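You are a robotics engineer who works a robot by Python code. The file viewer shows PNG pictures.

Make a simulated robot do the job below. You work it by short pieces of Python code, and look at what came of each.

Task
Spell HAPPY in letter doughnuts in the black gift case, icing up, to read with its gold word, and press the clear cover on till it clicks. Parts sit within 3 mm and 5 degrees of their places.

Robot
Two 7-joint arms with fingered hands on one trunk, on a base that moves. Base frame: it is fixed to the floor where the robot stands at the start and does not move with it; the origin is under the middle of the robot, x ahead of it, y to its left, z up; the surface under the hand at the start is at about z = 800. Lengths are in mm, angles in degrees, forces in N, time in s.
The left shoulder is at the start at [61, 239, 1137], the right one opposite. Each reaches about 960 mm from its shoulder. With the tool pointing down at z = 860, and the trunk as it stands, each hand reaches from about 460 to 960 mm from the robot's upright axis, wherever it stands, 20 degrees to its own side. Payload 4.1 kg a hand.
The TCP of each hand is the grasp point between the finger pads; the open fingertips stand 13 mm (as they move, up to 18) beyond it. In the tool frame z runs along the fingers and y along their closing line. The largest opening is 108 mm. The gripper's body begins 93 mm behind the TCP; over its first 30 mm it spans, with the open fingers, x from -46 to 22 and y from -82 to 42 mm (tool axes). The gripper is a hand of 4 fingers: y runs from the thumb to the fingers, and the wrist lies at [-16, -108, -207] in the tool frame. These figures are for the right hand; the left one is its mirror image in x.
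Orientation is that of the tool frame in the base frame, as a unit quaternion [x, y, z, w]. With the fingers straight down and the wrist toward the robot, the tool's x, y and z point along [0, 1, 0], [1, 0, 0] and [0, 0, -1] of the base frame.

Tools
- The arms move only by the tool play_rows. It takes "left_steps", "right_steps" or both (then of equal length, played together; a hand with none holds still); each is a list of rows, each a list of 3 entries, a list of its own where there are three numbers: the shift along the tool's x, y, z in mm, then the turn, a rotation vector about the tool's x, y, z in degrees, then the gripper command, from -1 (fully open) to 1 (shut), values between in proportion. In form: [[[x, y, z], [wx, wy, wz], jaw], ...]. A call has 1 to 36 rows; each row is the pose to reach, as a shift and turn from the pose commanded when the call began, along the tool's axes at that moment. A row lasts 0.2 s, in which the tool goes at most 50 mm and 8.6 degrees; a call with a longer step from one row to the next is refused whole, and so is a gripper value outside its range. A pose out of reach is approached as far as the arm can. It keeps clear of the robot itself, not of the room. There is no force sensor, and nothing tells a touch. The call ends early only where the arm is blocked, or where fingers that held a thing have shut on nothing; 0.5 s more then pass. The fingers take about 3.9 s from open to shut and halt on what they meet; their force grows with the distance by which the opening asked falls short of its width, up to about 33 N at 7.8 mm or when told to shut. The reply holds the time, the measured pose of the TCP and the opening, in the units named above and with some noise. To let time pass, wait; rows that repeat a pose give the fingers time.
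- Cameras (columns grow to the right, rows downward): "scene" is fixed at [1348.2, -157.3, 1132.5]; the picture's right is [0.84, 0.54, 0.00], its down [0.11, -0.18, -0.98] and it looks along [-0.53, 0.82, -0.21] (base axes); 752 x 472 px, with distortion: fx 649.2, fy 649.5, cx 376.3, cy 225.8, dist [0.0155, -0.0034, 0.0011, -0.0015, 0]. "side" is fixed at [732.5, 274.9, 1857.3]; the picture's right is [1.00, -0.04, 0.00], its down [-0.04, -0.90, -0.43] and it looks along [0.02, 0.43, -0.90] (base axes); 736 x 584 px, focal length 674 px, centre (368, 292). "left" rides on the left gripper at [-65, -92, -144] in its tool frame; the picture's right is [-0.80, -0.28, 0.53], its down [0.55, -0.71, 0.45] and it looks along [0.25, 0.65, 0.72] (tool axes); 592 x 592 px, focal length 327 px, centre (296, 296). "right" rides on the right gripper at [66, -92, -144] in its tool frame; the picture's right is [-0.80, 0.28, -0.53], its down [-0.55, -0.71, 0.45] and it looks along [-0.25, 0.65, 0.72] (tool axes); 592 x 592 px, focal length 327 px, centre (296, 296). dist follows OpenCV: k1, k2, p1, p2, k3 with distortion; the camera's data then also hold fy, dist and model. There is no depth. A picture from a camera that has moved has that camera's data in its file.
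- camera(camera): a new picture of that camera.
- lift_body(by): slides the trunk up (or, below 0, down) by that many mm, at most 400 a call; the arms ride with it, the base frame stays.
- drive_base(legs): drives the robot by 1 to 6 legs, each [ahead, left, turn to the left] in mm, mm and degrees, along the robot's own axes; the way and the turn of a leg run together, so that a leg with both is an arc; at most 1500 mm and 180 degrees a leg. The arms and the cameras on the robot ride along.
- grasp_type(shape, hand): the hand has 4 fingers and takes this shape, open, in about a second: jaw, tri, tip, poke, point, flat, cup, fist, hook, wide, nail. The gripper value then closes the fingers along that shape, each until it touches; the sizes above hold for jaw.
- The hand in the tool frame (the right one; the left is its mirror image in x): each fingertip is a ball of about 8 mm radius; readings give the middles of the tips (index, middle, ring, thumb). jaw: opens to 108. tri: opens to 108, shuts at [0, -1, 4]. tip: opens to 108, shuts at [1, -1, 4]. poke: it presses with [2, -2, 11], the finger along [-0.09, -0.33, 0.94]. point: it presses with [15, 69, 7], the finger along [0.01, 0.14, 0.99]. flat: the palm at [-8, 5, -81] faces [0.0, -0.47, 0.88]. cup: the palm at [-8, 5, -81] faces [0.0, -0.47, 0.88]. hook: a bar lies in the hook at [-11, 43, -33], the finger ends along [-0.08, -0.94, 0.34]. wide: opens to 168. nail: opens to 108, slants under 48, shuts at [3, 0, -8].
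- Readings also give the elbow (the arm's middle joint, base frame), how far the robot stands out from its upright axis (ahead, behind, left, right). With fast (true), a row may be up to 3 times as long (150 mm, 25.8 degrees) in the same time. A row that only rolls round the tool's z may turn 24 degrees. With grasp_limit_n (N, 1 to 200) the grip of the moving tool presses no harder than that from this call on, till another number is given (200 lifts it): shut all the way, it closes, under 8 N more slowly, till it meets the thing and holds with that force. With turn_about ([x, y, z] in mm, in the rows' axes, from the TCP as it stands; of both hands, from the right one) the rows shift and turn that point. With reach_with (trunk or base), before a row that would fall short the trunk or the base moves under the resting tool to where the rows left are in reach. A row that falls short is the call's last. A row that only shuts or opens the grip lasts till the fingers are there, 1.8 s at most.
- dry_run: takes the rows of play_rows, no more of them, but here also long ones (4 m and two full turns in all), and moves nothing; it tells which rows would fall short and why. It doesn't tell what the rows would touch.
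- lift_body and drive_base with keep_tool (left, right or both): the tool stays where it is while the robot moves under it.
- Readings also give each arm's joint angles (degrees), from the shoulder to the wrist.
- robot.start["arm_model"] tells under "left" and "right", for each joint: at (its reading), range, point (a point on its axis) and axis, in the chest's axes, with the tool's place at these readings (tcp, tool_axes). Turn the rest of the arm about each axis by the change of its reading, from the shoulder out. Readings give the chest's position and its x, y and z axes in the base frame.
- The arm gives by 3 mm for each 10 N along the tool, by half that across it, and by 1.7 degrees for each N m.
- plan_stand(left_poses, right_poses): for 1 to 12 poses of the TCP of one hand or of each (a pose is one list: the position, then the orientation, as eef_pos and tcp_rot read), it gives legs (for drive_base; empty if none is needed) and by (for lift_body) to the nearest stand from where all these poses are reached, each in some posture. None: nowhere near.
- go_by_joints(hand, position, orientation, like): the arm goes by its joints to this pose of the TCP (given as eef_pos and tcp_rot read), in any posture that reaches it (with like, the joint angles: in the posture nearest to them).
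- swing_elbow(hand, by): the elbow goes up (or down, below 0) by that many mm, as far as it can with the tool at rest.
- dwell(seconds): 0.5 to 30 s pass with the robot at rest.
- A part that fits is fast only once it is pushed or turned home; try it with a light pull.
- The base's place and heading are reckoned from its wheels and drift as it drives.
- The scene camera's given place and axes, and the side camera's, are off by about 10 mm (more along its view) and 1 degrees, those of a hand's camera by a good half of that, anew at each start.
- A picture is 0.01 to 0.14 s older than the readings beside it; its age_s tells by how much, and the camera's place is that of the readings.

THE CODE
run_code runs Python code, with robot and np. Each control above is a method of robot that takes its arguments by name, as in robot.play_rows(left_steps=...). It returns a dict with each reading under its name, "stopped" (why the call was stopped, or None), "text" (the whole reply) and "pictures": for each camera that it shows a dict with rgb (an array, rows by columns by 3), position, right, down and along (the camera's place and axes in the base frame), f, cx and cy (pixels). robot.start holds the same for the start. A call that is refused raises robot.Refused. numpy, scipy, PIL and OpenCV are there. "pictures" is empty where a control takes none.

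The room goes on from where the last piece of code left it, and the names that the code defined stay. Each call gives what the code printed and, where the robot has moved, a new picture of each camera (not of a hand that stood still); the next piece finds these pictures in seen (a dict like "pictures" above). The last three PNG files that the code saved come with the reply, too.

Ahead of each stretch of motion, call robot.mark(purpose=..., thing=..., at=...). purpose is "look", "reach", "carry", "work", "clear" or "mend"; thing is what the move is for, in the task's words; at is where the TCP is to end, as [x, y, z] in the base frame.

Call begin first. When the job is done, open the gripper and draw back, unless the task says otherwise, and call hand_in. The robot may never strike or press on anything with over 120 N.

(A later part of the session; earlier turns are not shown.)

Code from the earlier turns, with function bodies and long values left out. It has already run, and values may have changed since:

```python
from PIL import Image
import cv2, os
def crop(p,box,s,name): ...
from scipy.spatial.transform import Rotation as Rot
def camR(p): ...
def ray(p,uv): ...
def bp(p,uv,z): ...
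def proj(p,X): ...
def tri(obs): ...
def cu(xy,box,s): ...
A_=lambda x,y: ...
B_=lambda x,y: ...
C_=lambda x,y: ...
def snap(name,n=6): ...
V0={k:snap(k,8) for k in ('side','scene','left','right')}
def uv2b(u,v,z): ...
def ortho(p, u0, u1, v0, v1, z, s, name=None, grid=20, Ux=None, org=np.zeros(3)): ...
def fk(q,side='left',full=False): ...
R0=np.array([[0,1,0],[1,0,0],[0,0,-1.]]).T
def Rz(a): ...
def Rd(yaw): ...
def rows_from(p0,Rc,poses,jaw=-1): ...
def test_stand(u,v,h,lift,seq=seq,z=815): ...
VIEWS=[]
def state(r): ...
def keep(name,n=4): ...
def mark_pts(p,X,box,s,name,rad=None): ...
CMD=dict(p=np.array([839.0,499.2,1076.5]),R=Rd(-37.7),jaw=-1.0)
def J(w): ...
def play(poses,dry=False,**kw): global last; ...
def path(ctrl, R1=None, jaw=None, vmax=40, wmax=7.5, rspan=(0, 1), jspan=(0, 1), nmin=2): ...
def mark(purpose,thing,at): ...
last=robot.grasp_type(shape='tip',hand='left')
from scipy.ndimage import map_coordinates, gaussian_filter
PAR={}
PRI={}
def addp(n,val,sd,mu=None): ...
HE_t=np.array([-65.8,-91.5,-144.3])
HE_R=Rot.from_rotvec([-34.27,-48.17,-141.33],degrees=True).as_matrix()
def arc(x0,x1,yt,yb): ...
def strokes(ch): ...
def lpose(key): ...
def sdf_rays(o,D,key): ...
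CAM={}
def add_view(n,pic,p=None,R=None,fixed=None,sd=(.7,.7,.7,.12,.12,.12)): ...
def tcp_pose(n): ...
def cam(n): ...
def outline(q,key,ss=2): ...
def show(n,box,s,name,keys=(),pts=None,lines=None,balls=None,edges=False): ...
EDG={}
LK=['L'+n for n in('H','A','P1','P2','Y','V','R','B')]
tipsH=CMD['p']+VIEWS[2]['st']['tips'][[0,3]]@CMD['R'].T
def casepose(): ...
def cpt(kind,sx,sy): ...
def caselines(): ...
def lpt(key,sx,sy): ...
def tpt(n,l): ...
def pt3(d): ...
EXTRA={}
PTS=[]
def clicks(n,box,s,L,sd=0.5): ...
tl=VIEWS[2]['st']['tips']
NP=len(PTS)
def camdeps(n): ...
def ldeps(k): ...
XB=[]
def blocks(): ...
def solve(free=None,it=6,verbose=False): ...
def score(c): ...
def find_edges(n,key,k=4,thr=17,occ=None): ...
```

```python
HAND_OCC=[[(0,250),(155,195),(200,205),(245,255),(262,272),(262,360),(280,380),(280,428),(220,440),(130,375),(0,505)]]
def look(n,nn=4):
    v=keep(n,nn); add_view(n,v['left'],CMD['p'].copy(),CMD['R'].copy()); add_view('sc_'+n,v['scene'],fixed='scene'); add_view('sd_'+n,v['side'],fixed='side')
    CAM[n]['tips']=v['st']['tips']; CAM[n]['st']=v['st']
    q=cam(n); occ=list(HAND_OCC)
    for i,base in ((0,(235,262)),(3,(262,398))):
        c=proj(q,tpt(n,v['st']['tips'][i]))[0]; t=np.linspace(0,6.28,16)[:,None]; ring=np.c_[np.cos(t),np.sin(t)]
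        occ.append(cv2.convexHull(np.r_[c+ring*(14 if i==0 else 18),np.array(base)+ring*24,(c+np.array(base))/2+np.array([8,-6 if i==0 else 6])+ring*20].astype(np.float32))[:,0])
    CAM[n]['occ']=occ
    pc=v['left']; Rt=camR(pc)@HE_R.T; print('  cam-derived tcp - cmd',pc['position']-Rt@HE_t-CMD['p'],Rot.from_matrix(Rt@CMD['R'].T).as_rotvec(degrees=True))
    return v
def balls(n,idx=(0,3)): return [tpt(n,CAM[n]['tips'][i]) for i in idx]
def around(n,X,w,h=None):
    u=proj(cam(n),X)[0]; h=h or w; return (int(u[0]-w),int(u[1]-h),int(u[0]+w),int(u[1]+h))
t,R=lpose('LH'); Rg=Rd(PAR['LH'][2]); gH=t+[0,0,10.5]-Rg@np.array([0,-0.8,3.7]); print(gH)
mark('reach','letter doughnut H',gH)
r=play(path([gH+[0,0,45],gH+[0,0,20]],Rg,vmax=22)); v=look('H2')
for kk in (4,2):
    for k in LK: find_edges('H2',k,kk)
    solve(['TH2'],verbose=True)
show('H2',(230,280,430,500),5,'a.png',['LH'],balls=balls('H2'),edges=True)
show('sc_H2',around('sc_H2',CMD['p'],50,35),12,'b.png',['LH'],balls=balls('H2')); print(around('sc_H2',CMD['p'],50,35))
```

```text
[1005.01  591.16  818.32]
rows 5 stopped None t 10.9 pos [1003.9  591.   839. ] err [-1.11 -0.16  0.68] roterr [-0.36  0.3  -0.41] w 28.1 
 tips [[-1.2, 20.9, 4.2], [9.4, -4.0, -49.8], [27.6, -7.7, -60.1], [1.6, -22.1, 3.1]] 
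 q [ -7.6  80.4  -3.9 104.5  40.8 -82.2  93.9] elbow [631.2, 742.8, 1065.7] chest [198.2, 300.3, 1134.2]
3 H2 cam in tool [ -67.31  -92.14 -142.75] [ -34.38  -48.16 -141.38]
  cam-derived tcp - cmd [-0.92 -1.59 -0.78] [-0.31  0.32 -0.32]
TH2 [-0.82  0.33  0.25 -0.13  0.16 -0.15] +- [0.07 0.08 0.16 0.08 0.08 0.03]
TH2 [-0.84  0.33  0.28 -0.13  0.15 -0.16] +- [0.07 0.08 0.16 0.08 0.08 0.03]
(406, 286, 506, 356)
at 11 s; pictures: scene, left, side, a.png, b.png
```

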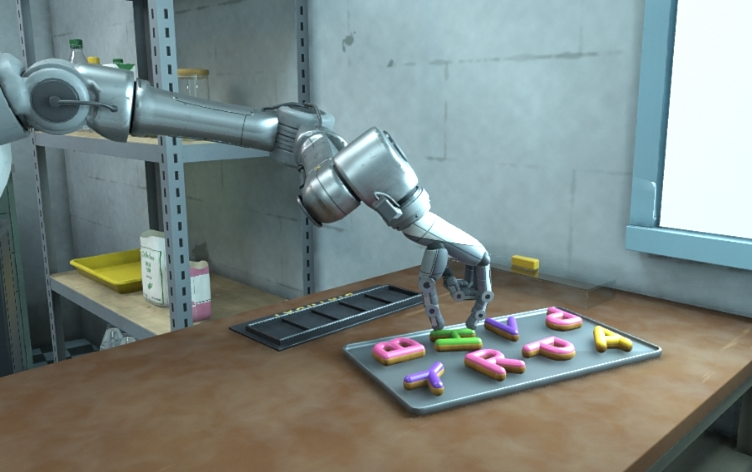

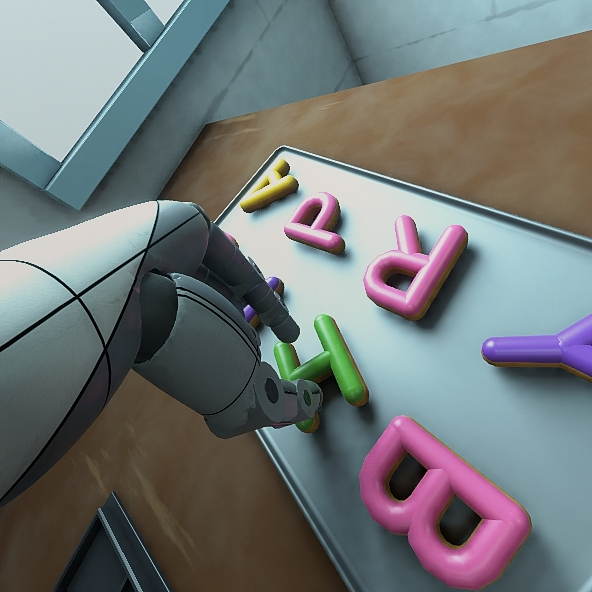

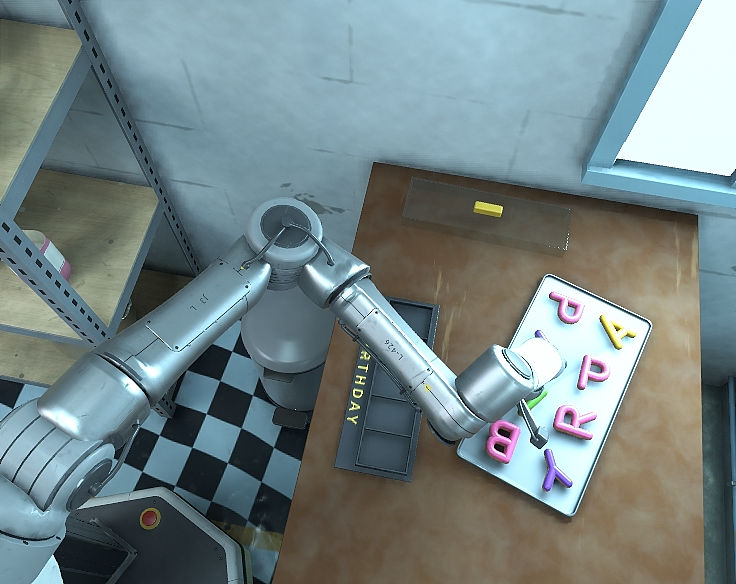

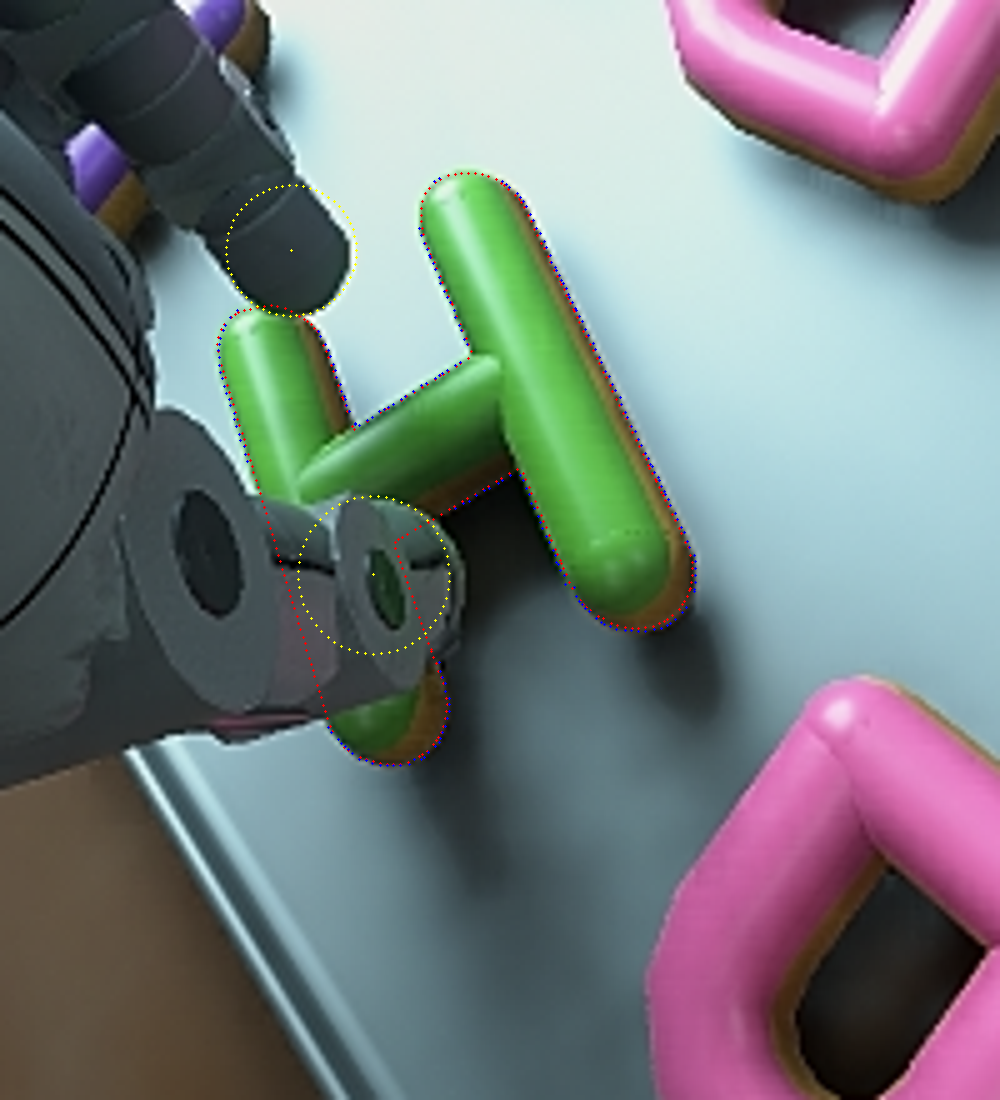

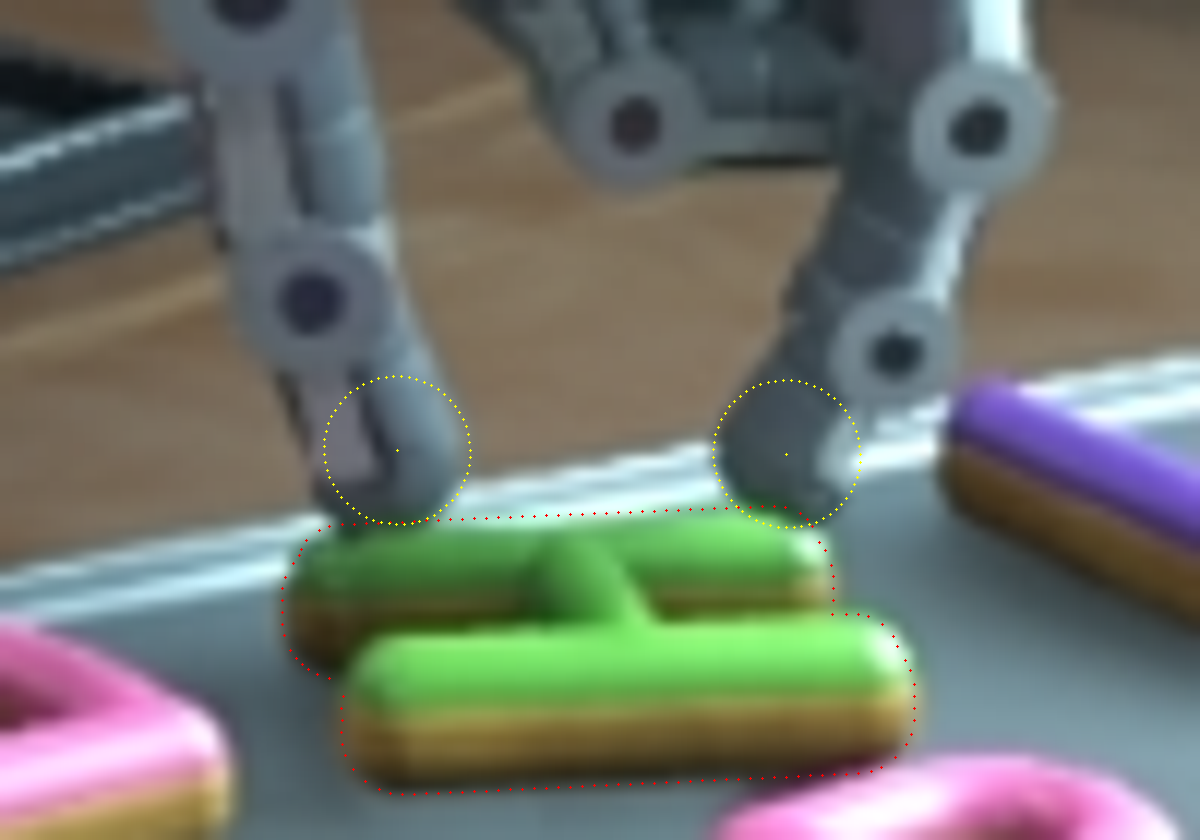

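```python
clicks('sc_H2',(406,286),12,[(('t','H2',tl[3]),(393,452)),(('t','H2',tl[0]),(788,452))],0.5)
for n in('Hh','H2','stand'): PRI['T'+n][1][3:]=0.2
solve(verbose=['he','ztray','LH','case','THh','TH2','Tstand'])
t,R=lpose('LH'); gH=t+[0,0,10.8]-Rg@np.array([0,-0.8,3.7])-PAR['TH2'][:3]; print(gH)
mark('reach','letter doughnut H',gH)
ps=path([gH],vmax=10)+[(gH,Rg,1.0)]
r=play(ps,grasp_limit_n=6); v=look('H3')
def refit(n,keys,own=None,verbose=True):
    for kk in (5,3,2):
        for k in keys+([own] if own else []): find_edges(n,k,kk)
        solve(['T'+n]+([own] if own else []),verbose=verbose and kk==2)
def held(n,ch,t,R,sd=(5,5,5,10,10,10)):
    key='F'+ch+n; yaw=np.degrees(np.arctan2(R[1,1],R[0,1])); rv=Rot.from_matrix(Rz(yaw-90).T@R).as_rotvec(degrees=True)
    addp(key,list(t)+[yaw,rv[0],rv[1]],sd); return key
def inhand(n,key):
    p,Rt=tcp_pose(n); t,R=lpose(key); a,b=Rt.T@(t-p),Rt.T@R
    print('in hand',a,'rot',Rot.from_matrix(Rd(90)@b).as_rotvec(degrees=True),'tips in letter',[(R.T@(x-t)).round(1).tolist() for x in balls(n)]); return a,b
ONTRAY=[k for k in LK if k!='LH']
k=held('H3','H',*lpose('LH')); refit('H3',ONTRAY,k); IH=inhand('H3',k)
show('H3',(230,280,430,500),5,'a.png',[k],balls=balls('H3'),edges=True)
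show('sc_H3',around('sc_H3',CMD['p'],50,35),12,'b.png',[k],balls=balls('H3'));
```

```text
he [-0.18 -4.55 -2.97  0.13  0.03  0.18] +- [0.88 0.77 0.77 0.1  0.12 0.3 ]
ztray [803.82] +- [0.68]
LH [1004.75  590.76   37.95] +- [0.57 0.84 0.34]
case [799.09 623.12 802.33 -13.73] +- [0.71 1.04 0.78 0.3 ]
THh [ 0.12 -0.28 -0.08 -0.   -0.16  0.08] +- [0.48 0.48 0.46 0.12 0.12 0.12]
TH2 [-0.43  0.16  0.13 -0.14  0.09 -0.12] +- [0.49 0.49 0.52 0.13 0.13 0.12]
Tstand [ 0.29  0.07 -0.49  0.15 -0.02  0.04] +- [0.65 0.64 0.61 0.13 0.13 0.12]
[1005.81  591.09  818.19]
rows 6 stopped None t 13.9 pos [1004.8  590.9  819.4] err [-1.01 -0.19  1.21] roterr [-0.26  0.25 -0.21] w 11.6 
 tips [[-0.6, 14.2, 3.9], [9.0, -3.6, -56.7], [27.1, -7.8, -64.8], [-0.5, -10.8, 2.8]] 
 q [ -6.9  78.6  -5.8 103.3  38.7 -81.1  94.1] elbow [630.9, 739.8, 1054.0] chest [198.1, 300.3, 1134.2]
4 H3 cam in tool [ -65.28  -93.2  -145.56] [ -34.36  -48.15 -141.28]
  cam-derived tcp - cmd [-2.74 -0.65  2.59] [-0.19  0.3  -0.22]
TH3 [-0.72  0.52  1.   -0.04 -0.01 -0.12] +- [0.07 0.07 0.17 0.08 0.08 0.03]
FHH3 [1007.05  593.56  801.84   38.61   -5.87    2.21] +- [0.41 0.65 1.07 0.34 0.97 0.94]
in hand [ 0.35  2.75 17.35] rot [-5.86  2.22  0.62] tips in letter [[0.5, 10.0, 14.6], [0.2, -15.0, 13.1]]
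at 14 s; pictures: scene, left, side, a.png, b.png
```

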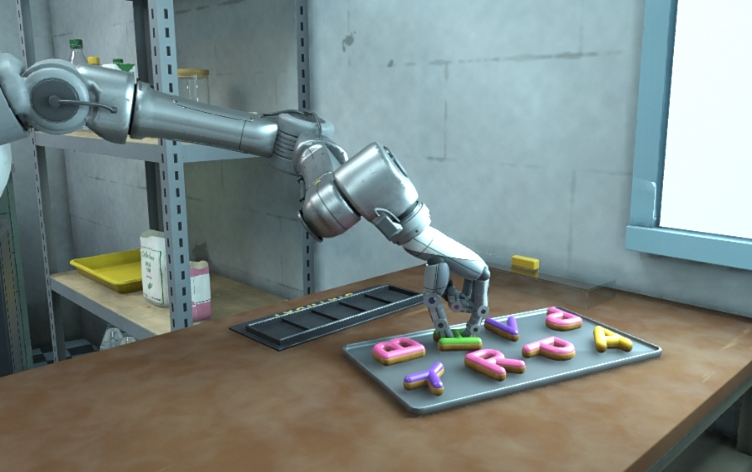

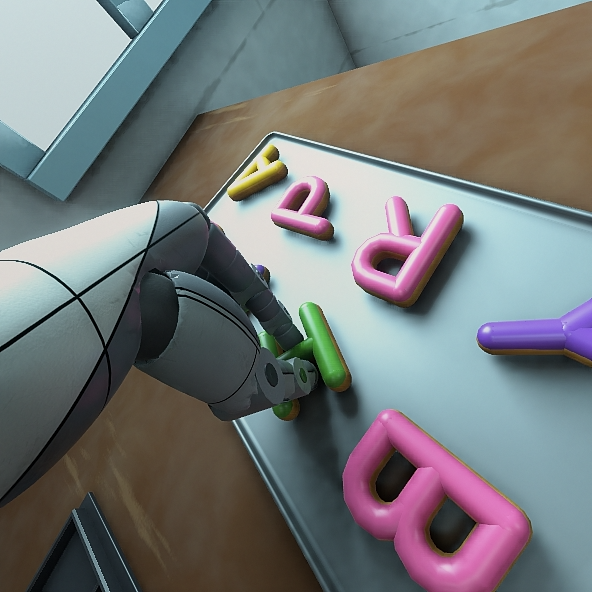

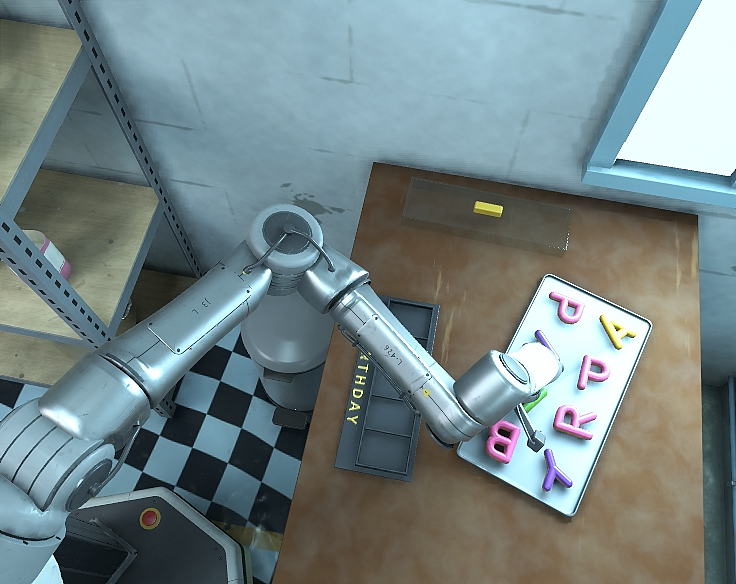

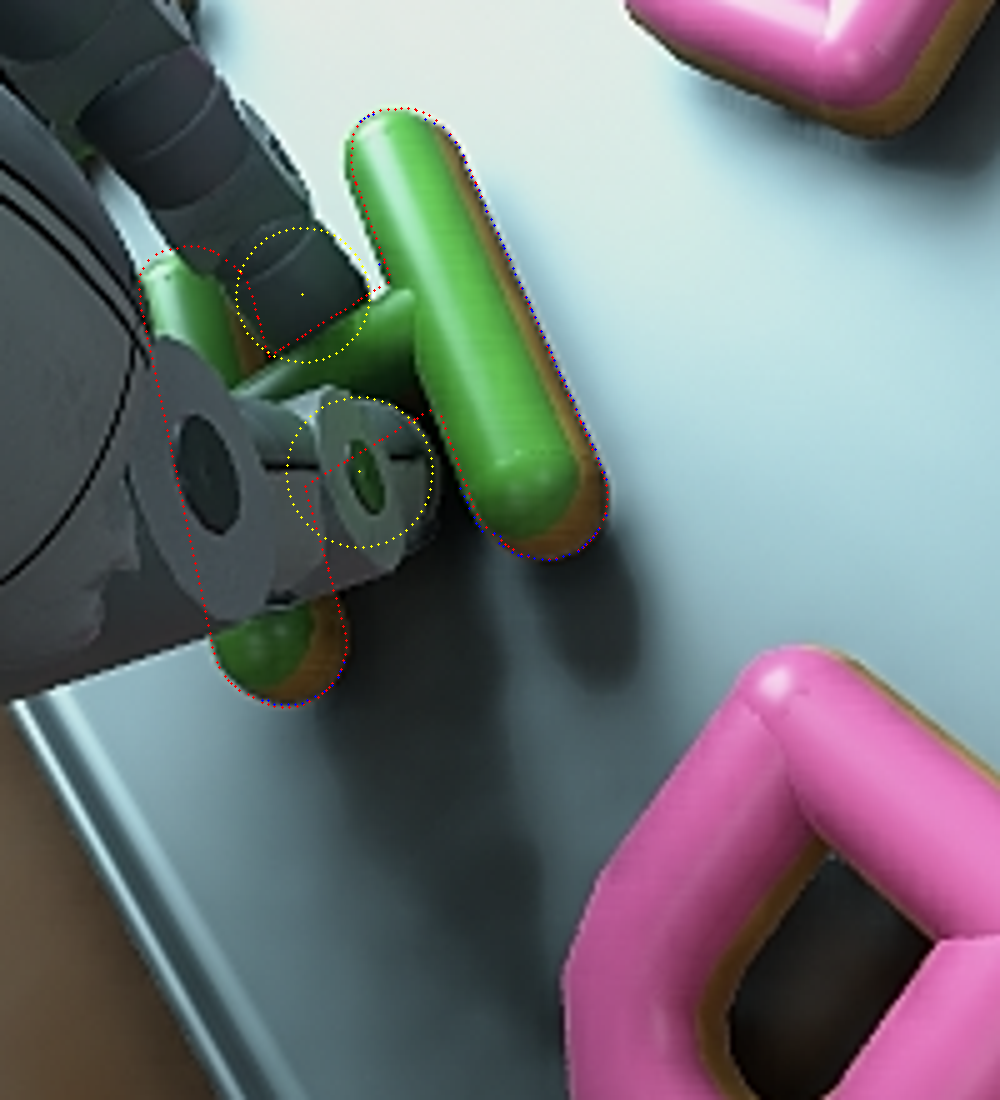

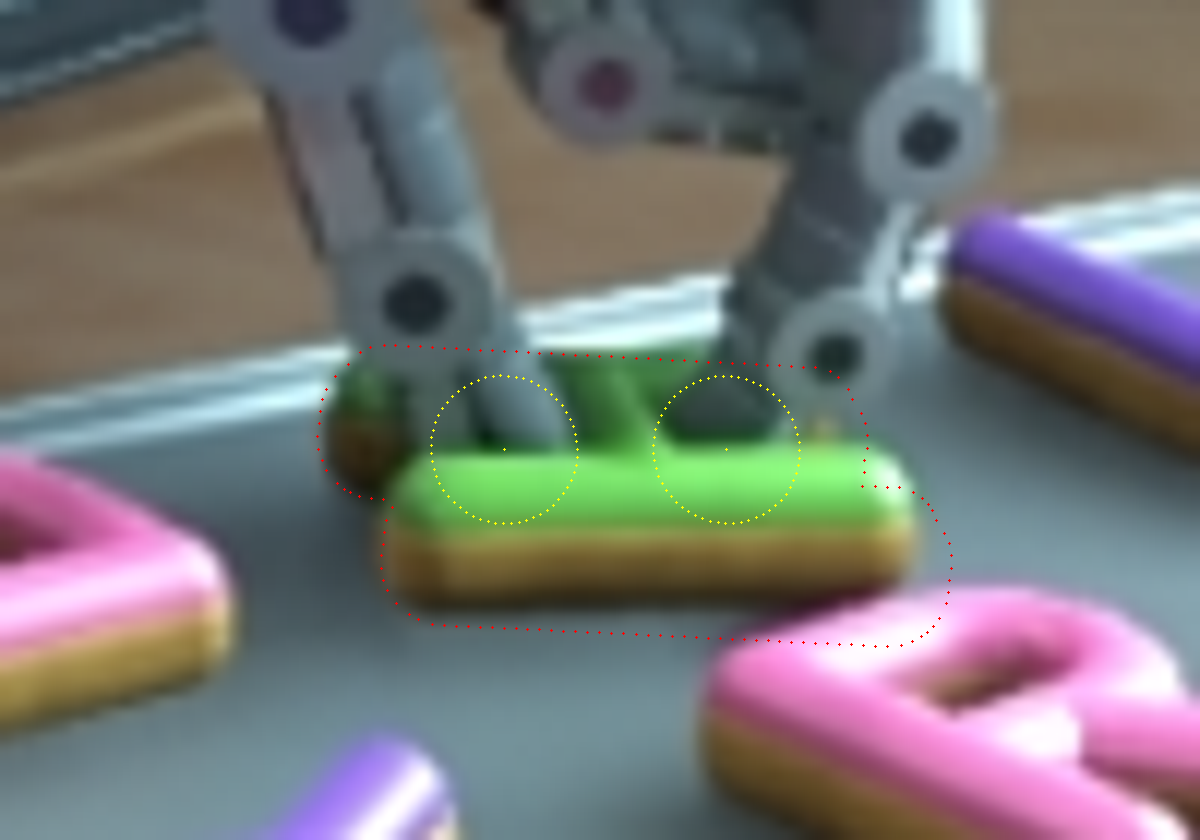

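```python
def set_occ(n):
    q=cam(n); occ=[[(0,250),(155,195),(200,205),(245,255),(245,310),(259,345),(260,360),(260,412),(215,420),(130,375),(0,505)]]
    t=np.linspace(0,6.28,16)[:,None]; ring=np.c_[np.cos(t),np.sin(t)]; T=CAM[n]['tips']
    ci=proj(q,tpt(n,T[0]))[0]; ct=proj(q,tpt(n,T[3]))[0]
    hull=lambda *a:cv2.convexHull(np.vstack(a).astype(np.float32))[:,0]
    occ.append(hull(ci+ring*12,np.array([232,258])+ring*19))
    occ.append(hull(ct+[0,2]+ring*17.5,ct+[-35,2]+ring*[14,29],ct+[-70,20]+ring*24))
    CAM[n]['occ']=occ
_look=look
def look(n,nn=4):
    v=_look(n,nn); set_occ(n); return v
def refit(n,keys,own=None,views=('','sc_'),ks=(5,3,2),verbose=True,fixT=False):
    for kk in ks:
        for k in keys: find_edges(n,k,kk)
        if own:
            for pre in views: find_edges(pre+n,own,kk if pre=='' else min(kk,3))
        solve(([] if fixT else ['T'+n])+([own] if own else []),verbose=verbose and kk==ks[-1])
set_occ('H3'); PAR[k][:]=PRI[k][0]; PAR[k][:2]+=[1.8,1.5]
refit('H3',ONTRAY,k); IH=inhand('H3',k)
def duo(n,keys,box=(220,270,420,470),lines=None,name='a.png'):
    a=show(n,box,800/(box[3]-box[1]),None,keys,balls=balls(n),edges=True,lines=lines)
    b=show('sc_'+n,around('sc_'+n,CAM[n]['p']-[0,0,10],40,40),10,None,keys,balls=balls(n),edges=True,lines=lines)
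    h=min(len(a),len(b)); Image.fromarray(np.hstack([a[:h],b[:h]])).save(name)
duo('H3',[k])
```

```text
TH3 [-0.77  0.52  1.04 -0.06  0.01 -0.1 ] +- [0.06 0.07 0.16 0.07 0.08 0.02]
FHH3 [1007.68  593.02  803.49   38.     -3.2    -0.26] +- [0.19 0.21 0.23 0.31 0.66 0.56]
in hand [-0.5   2.97 15.74] rot [-3.15 -0.22 -0.  ] tips in letter [[0.1, 10.6, 12.4], [0.0, -14.5, 12.2]]
at 14 s; pictures: a.png
```

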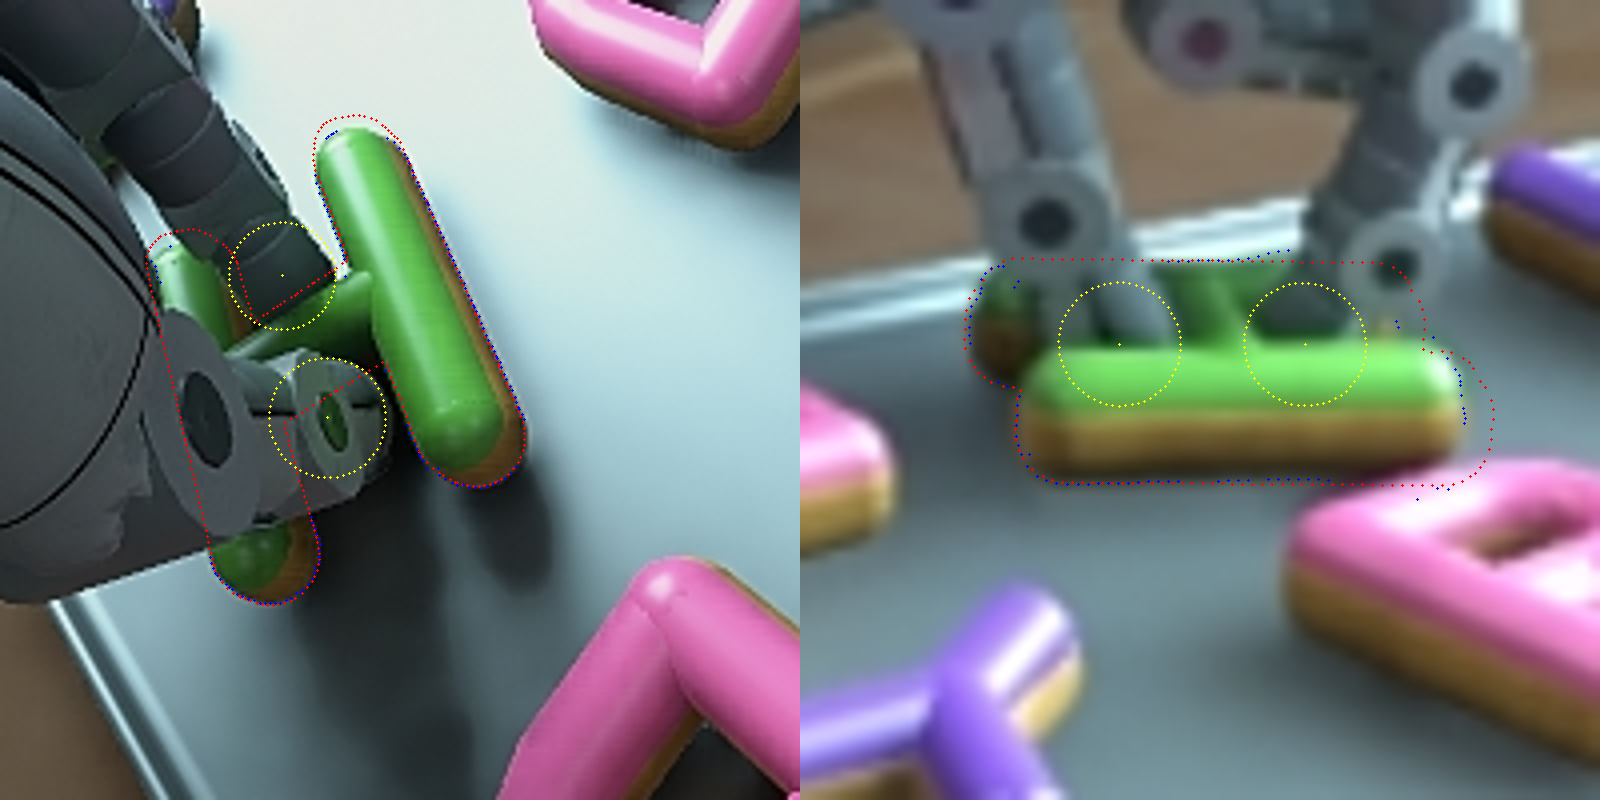

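```python
SQ={}
def sdf_rays(o,D,key):
    t,R=lpose(key); o=R.T@(o-t); D=D@R
    if key in SQ:
        ax=SQ[key]; e=PAR[key][6:9]/100; b=np.cross([0,0,1],ax); Mi=np.outer(ax,ax)/(1+e[0])+np.outer(b,b)/(1+e[1])+np.diag([0,0,1])/(1+e[2])
        c=np.array([0,0,8.]); o=Mi@(o-c)+c; D=D@Mi; D/=np.linalg.norm(D,axis=1)[:,None]
    sg=strokes(key[1]); r,z2,ri,zi=PAR['lay']; out=[]
    for z,rr in ((r,r),(z2,r),(zi,ri)):
        A=np.c_[sg[:,0],np.full(len(sg),z)]-o; E=np.c_[sg[:,1]-sg[:,0],np.zeros(len(sg))]
        ad=D@A.T; ed=D@E.T; aa=(A*A).sum(1)-ad**2; ae=(A*E).sum(1)-ad*ed; ee=(E*E).sum(1)-ed**2
        s=np.clip(-ae/np.maximum(ee,1e-9),0,1); out.append(np.sqrt(np.maximum(aa+2*s*ae+s*s*ee,0)).min(1)-rr)
    return np.min(out,0)
def held(n,ch,t,R,sd=(4,4,3,8,5,5),sq=(-4,1,1)):
    key='F'+ch+n; yaw=np.degrees(np.arctan2(R[1,1],R[0,1])); rv=Rot.from_matrix(Rz(yaw-90).T@R).as_rotvec(degrees=True)
    addp(key,list(t)+[yaw,rv[0],rv[1]]+list(sq),list(sd)+[5,3,3]); ax=R.T@CAM[n]['R'][:,1]; ax[2]=0; SQ[key]=ax/np.linalg.norm(ax); return key
t,R=lpose('LH'); k=held('H3','H',t+[1.8,1.5,0],R,sq=(-8,2,2))
refit('H3',ONTRAY,k); IH=inhand('H3',k); duo('H3',[k]); print(last['text'])
```

```text
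TH3 [-0.77  0.52  1.01 -0.06  0.01 -0.1 ] +- [0.06 0.07 0.16 0.07 0.08 0.02]
FHH3 [1006.64  592.05  803.97   37.28   -0.42   -1.25   -7.18    1.09    0.76] +- [0.15 0.24 0.22 0.3  0.7  0.6  0.57 0.7  2.  ]
in hand [-0.62  1.54 15.23] rot [-0.38 -1.2  -0.73] tips in letter [[0.1, 12.6, 11.4], [0.3, -12.4, 12.3]]
t: 13.9
left_eef_pos: [1004.8, 590.9, 819.4]
left_tcp_rot: [0.439, 0.898, -0.003, -0.001]
left_grip_width: 11.6
left_shape: tip
left_fingertips: [[-0.6, 14.2, 3.9], [9.0, -3.6, -56.7], [27.1, -7.8, -64.8], [-0.5, -10.8, 2.8]]
left_joint angles: [-6.9, 78.6, -5.8, 103.3, 38.7, -81.1, 94.1]
left_elbow: [630.9, 739.8, 1054.0]
right_eef_pos: [781.1, -8.9, 1118.3]
right_tcp_rot: [0.898, 0.441, -0.001, -0.001]
right_grip_width: 108.0
right_shape: jaw
right_fingertips: [[9.4, 61.1, 4.3], [-10.0, 62.4, 3.8], [-28.2, 62.2, -0.7], [-6.8, -61.4, 1.4]]
right_joint angles: [105.6, 25.3, -65.3, 71.4, -110.9, 90.0, -113.2]
right_elbow: [421.0, -152.3, 1279.2]
left joints allow a turn about the tool's z of: [60.0, -100.0]
trunk travel left (down, up): [-641.0, 299.0]
robot x, y, heading: [188.6, 301.5, -37.7]
stands out: [735.0, 289.0, 777.0, 308.0]
chest position: [198.1, 300.3, 1134.2]
chest axes: [[0.7907, -0.6122, -0.0035], [0.6122, 0.7907, -0.0027], [0.0044, -0.0001, 1.0]]
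at 14 s; pictures: a.png
```

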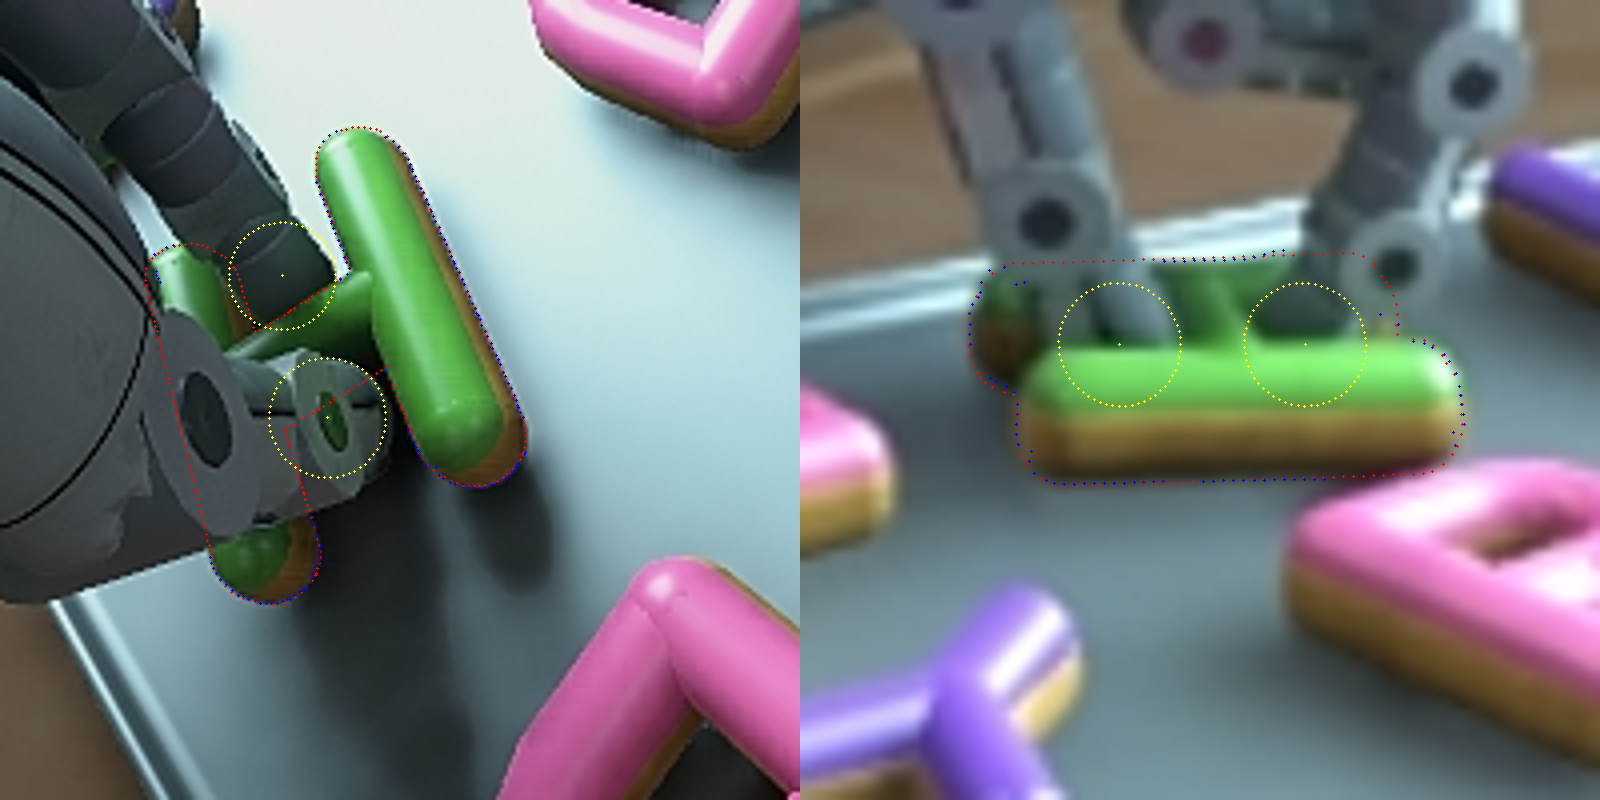

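```python
def cell(i,z=0):
    c,Rc=casepose(); return c+Rc@np.array([(i-2)*PAR['cd'][0],0,z]),Rc
def place_pose(i,IH,z=0,level=False):
    t,R=cell(i,z); Rt=R@IH[1].T
    if not level: 
        M=Rt@R0.T; Rt=Rd(np.degrees(np.arctan2(M[1,0]-M[0,1],M[0,0]+M[1,1])))
    return t-Rt@IH[0],Rt
p,Rt=place_pose(0,IH); print(p)
ps=path([CMD['p']+[0,0,70],CMD['p']+[0,0,80],p+[0,0,80],p+[0,0,60],p+[0,0,16]],Rt,rspan=(0.12,0.88),vmax=32)
play(ps,dry=True)
mark('carry','letter doughnut H',p)
r=play(ps,grasp_limit_n=2.5); v=look('H4')
k=held('H4','H',CMD['p']+CMD['R']@IH[0],CMD['R']@IH[1]); refit('H4',[],k,fixT=True); IH=inhand('H4',k)
duo('H4',[k],lines=caselines()); show('H4',(200,200,592,592),3,'b.png',[k],lines=caselines());
```

```text
[824.63 734.19 817.56]
12 rows: every row is in reach
rows 12 stopped None t 17.3 pos [824.3 734.9 833.9] err [-0.33  0.71  0.34] roterr [ 0.27  0.21 -0.07] w 10.6 
 tips [[-0.6, 14.2, 3.9], [9.0, -3.6, -56.7], [27.8, -7.5, -65.4], [-0.8, -11.9, 3.0]] 
 q [-47.4  49.2  48.8 118.6  62.8 -63.4   9.8] elbow [381.4, 805.9, 990.6] chest [197.9, 300.4, 1134.6]
5 H4 cam in tool [ -67.94  -91.34 -144.73] [ -34.31  -48.28 -141.34]
  cam-derived tcp - cmd [-0.47 -1.42  0.9 ] [ 0.24  0.13 -0.03]
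FHH4 [824.87 732.62 820.09 -15.18  -0.18  -1.35 -10.04   0.47   2.87] +- [0.33 0.22 0.29 0.34 0.78 0.8  1.05 0.92 2.01]
in hand [-1.48  0.58 13.46] rot [-0.2  -1.35 -2.17] tips in letter [[-1.2, 13.5, 9.6], [0.0, -12.5, 10.4]]
at 17 s; pictures: scene, left, side, a.png, b.png
```

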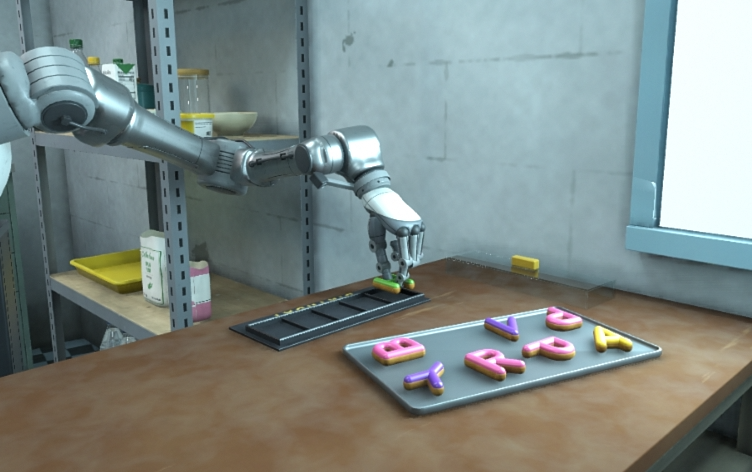

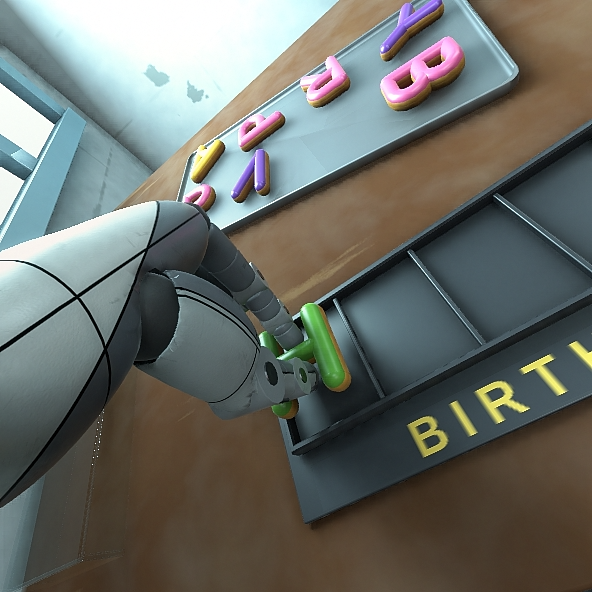

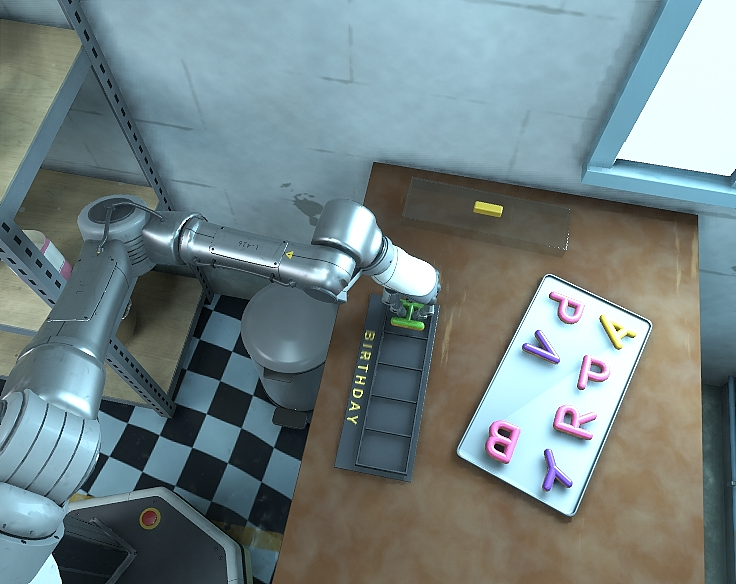

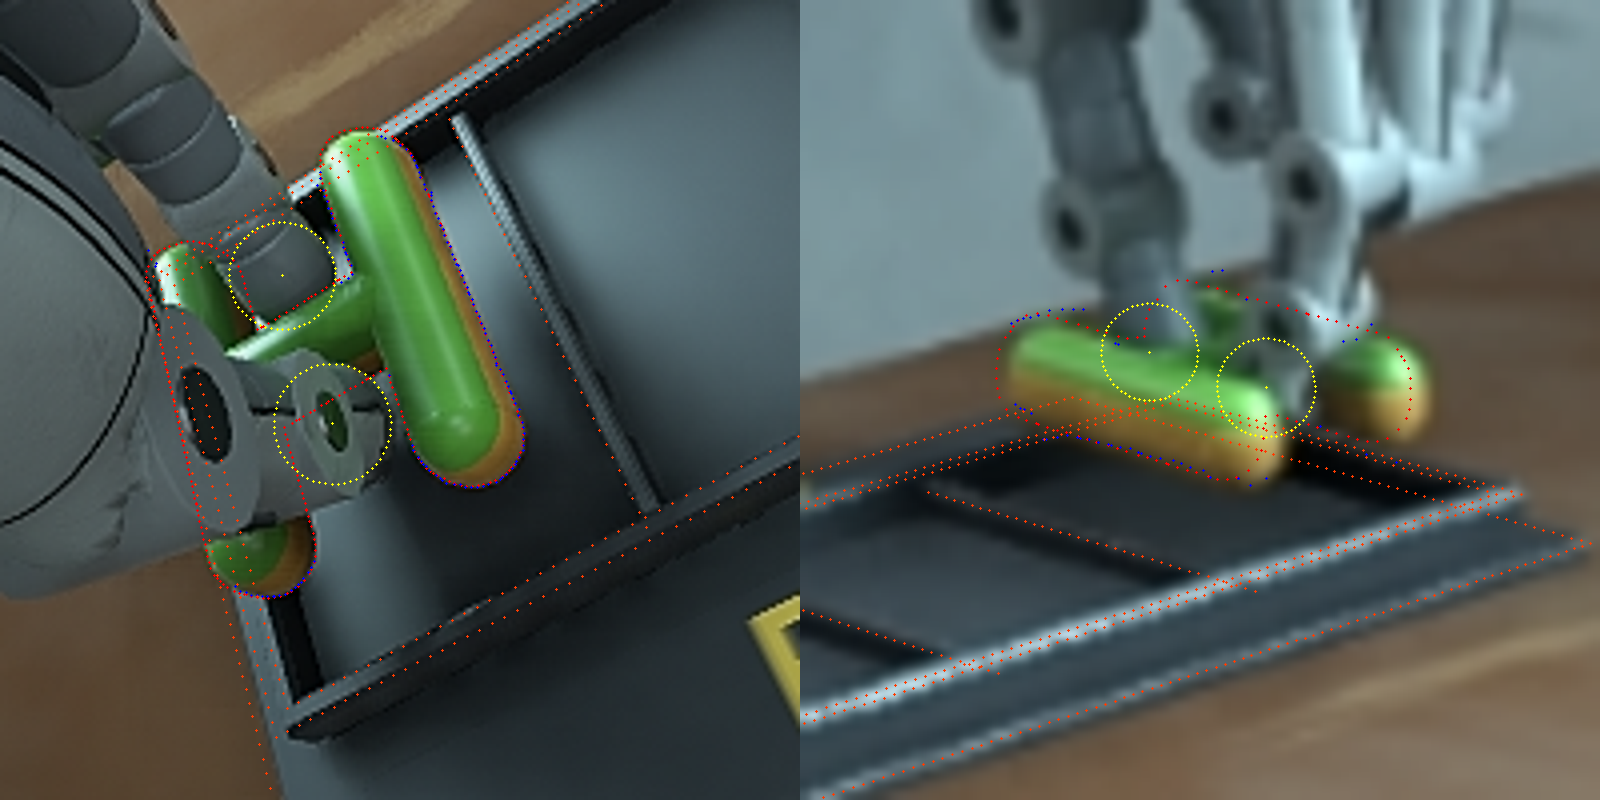

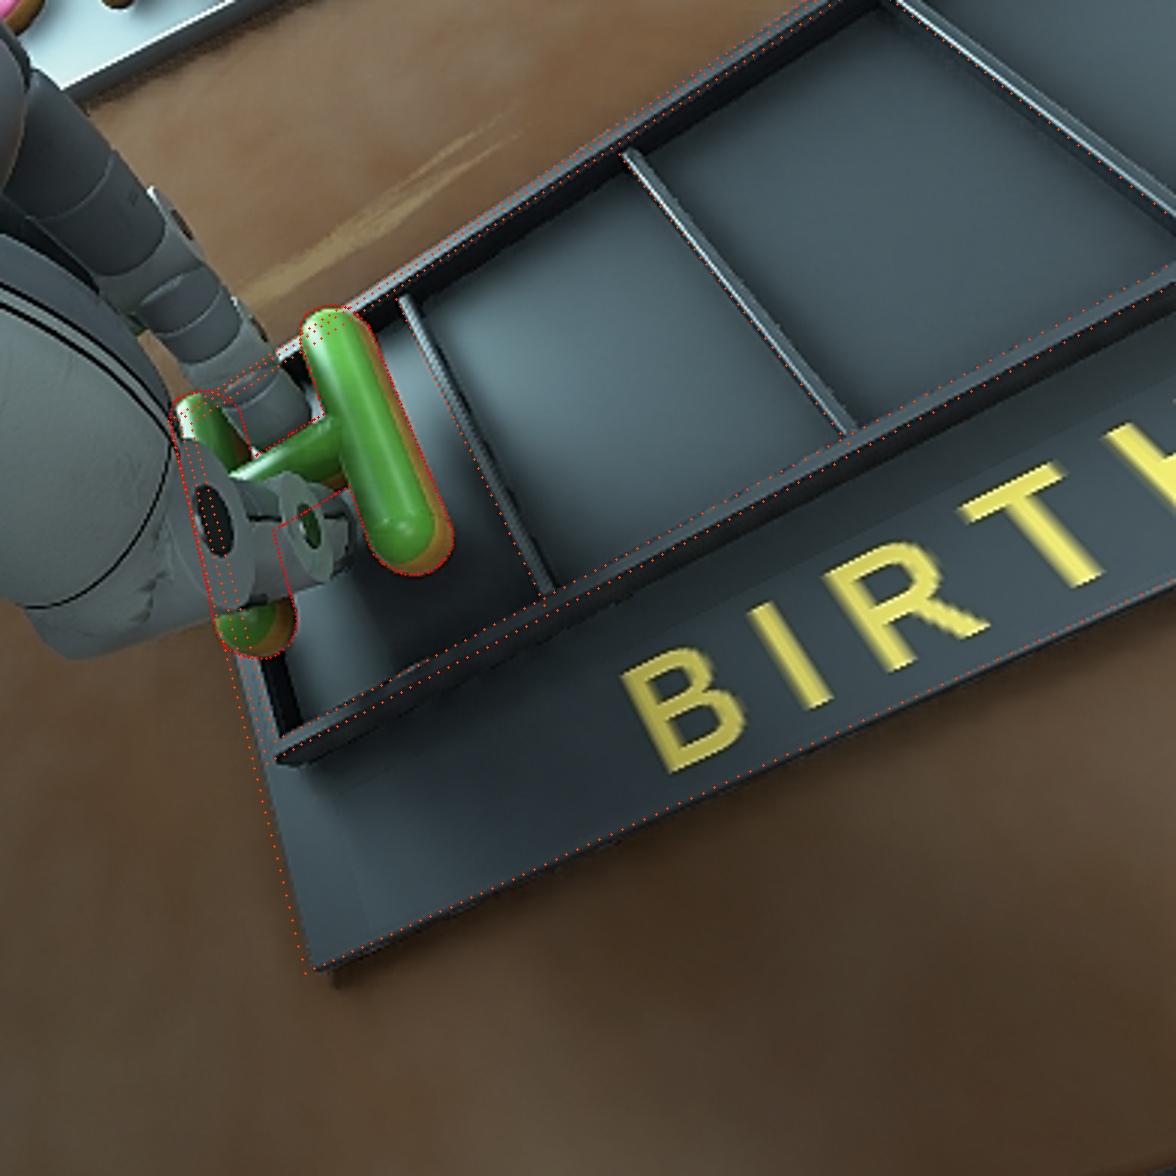

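```python
TILE={}
def tiles(n,ds,name='a.png',w=14,s=12,gamma=0.65,cols=4):
    q=cam(n); ims=[]; TILE[n]=[]; H,W=q['rgb'].shape[:2]
    rgb=(255*(q['rgb']/255.)**gamma).astype(np.uint8)
    for d in ds:
        X=pt3(d); u=proj(q,X)[0]
        if (X-q['position'])@q['along']<10 or not(2<u[0]<W-2 and 2<u[1]<H-2): continue
        if any(cv2.pointPolygonTest(np.array(o,np.float32),(float(u[0]),float(u[1])),True)>4 for o in CAM[n].get('occ',[])): continue
        b=(int(u[0])-w,int(u[1])-w); im=np.array(Image.fromarray(rgb).crop((b[0],b[1],b[0]+2*w,b[1]+2*w)).resize((2*w*s,2*w*s),Image.BICUBIC)).astype(float)
        lo,hi=np.percentile(im,[0.5,99.8]); im=np.clip((im-lo)/(hi-lo)*235+10,0,255).astype(np.uint8)
        i=len(ims); off=np.array([i%cols,i//cols])*2*w*s; c=(u-b)*s
        cv2.circle(im,(int(c[0]),int(c[1])),2,(255,0,0),-1); cv2.putText(im,f'{i} {d[1:]} {(c+off).astype(int)}',(3,14),0,0.45,(255,255,0),1); im[0]=255; im[:,0]=255
        ims.append(im); TILE[n].append((d,np.array(b),off,s))
    while len(ims)%cols: ims.append(np.zeros_like(ims[0]))
    Image.fromarray(np.vstack([np.hstack(ims[i:i+cols]) for i in range(0,len(ims),cols)])).save(name)
def tclick(n,D,sd=0.5):
    for i,xy in D.items():
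        d,b,off,s=TILE[n][i]; PTS.append((n,d,(np.array(xy)-off)/s+b,sd))
CP=[('c',k,a,b) for k in('pl','ro','ri') for a in(-1,1) for b in(-1,1)]+[('c','dv',a,b) for a in(-1.5,-.5,.5,1.5) for b in(1,-1)]
EDG.pop(('sc_H4',k))
PRI['TH4'][1][3:]=0.25
refit('H4',ONTRAY)
tiles('H4',CP,'a.png'); tiles('scene0',CP[:8]+CP[12:],'b.png',w=9,s=18); tiles('side0',CP[:8]+CP[12:],'c.png',w=9,s=18)
```

```text
TH4 [-0.34 -0.15  0.98  0.28 -0.12  0.33] +- [0.19 0.1  0.33 0.05 0.05 0.03]
at 17 s; pictures: a.png, b.png, c.png
```

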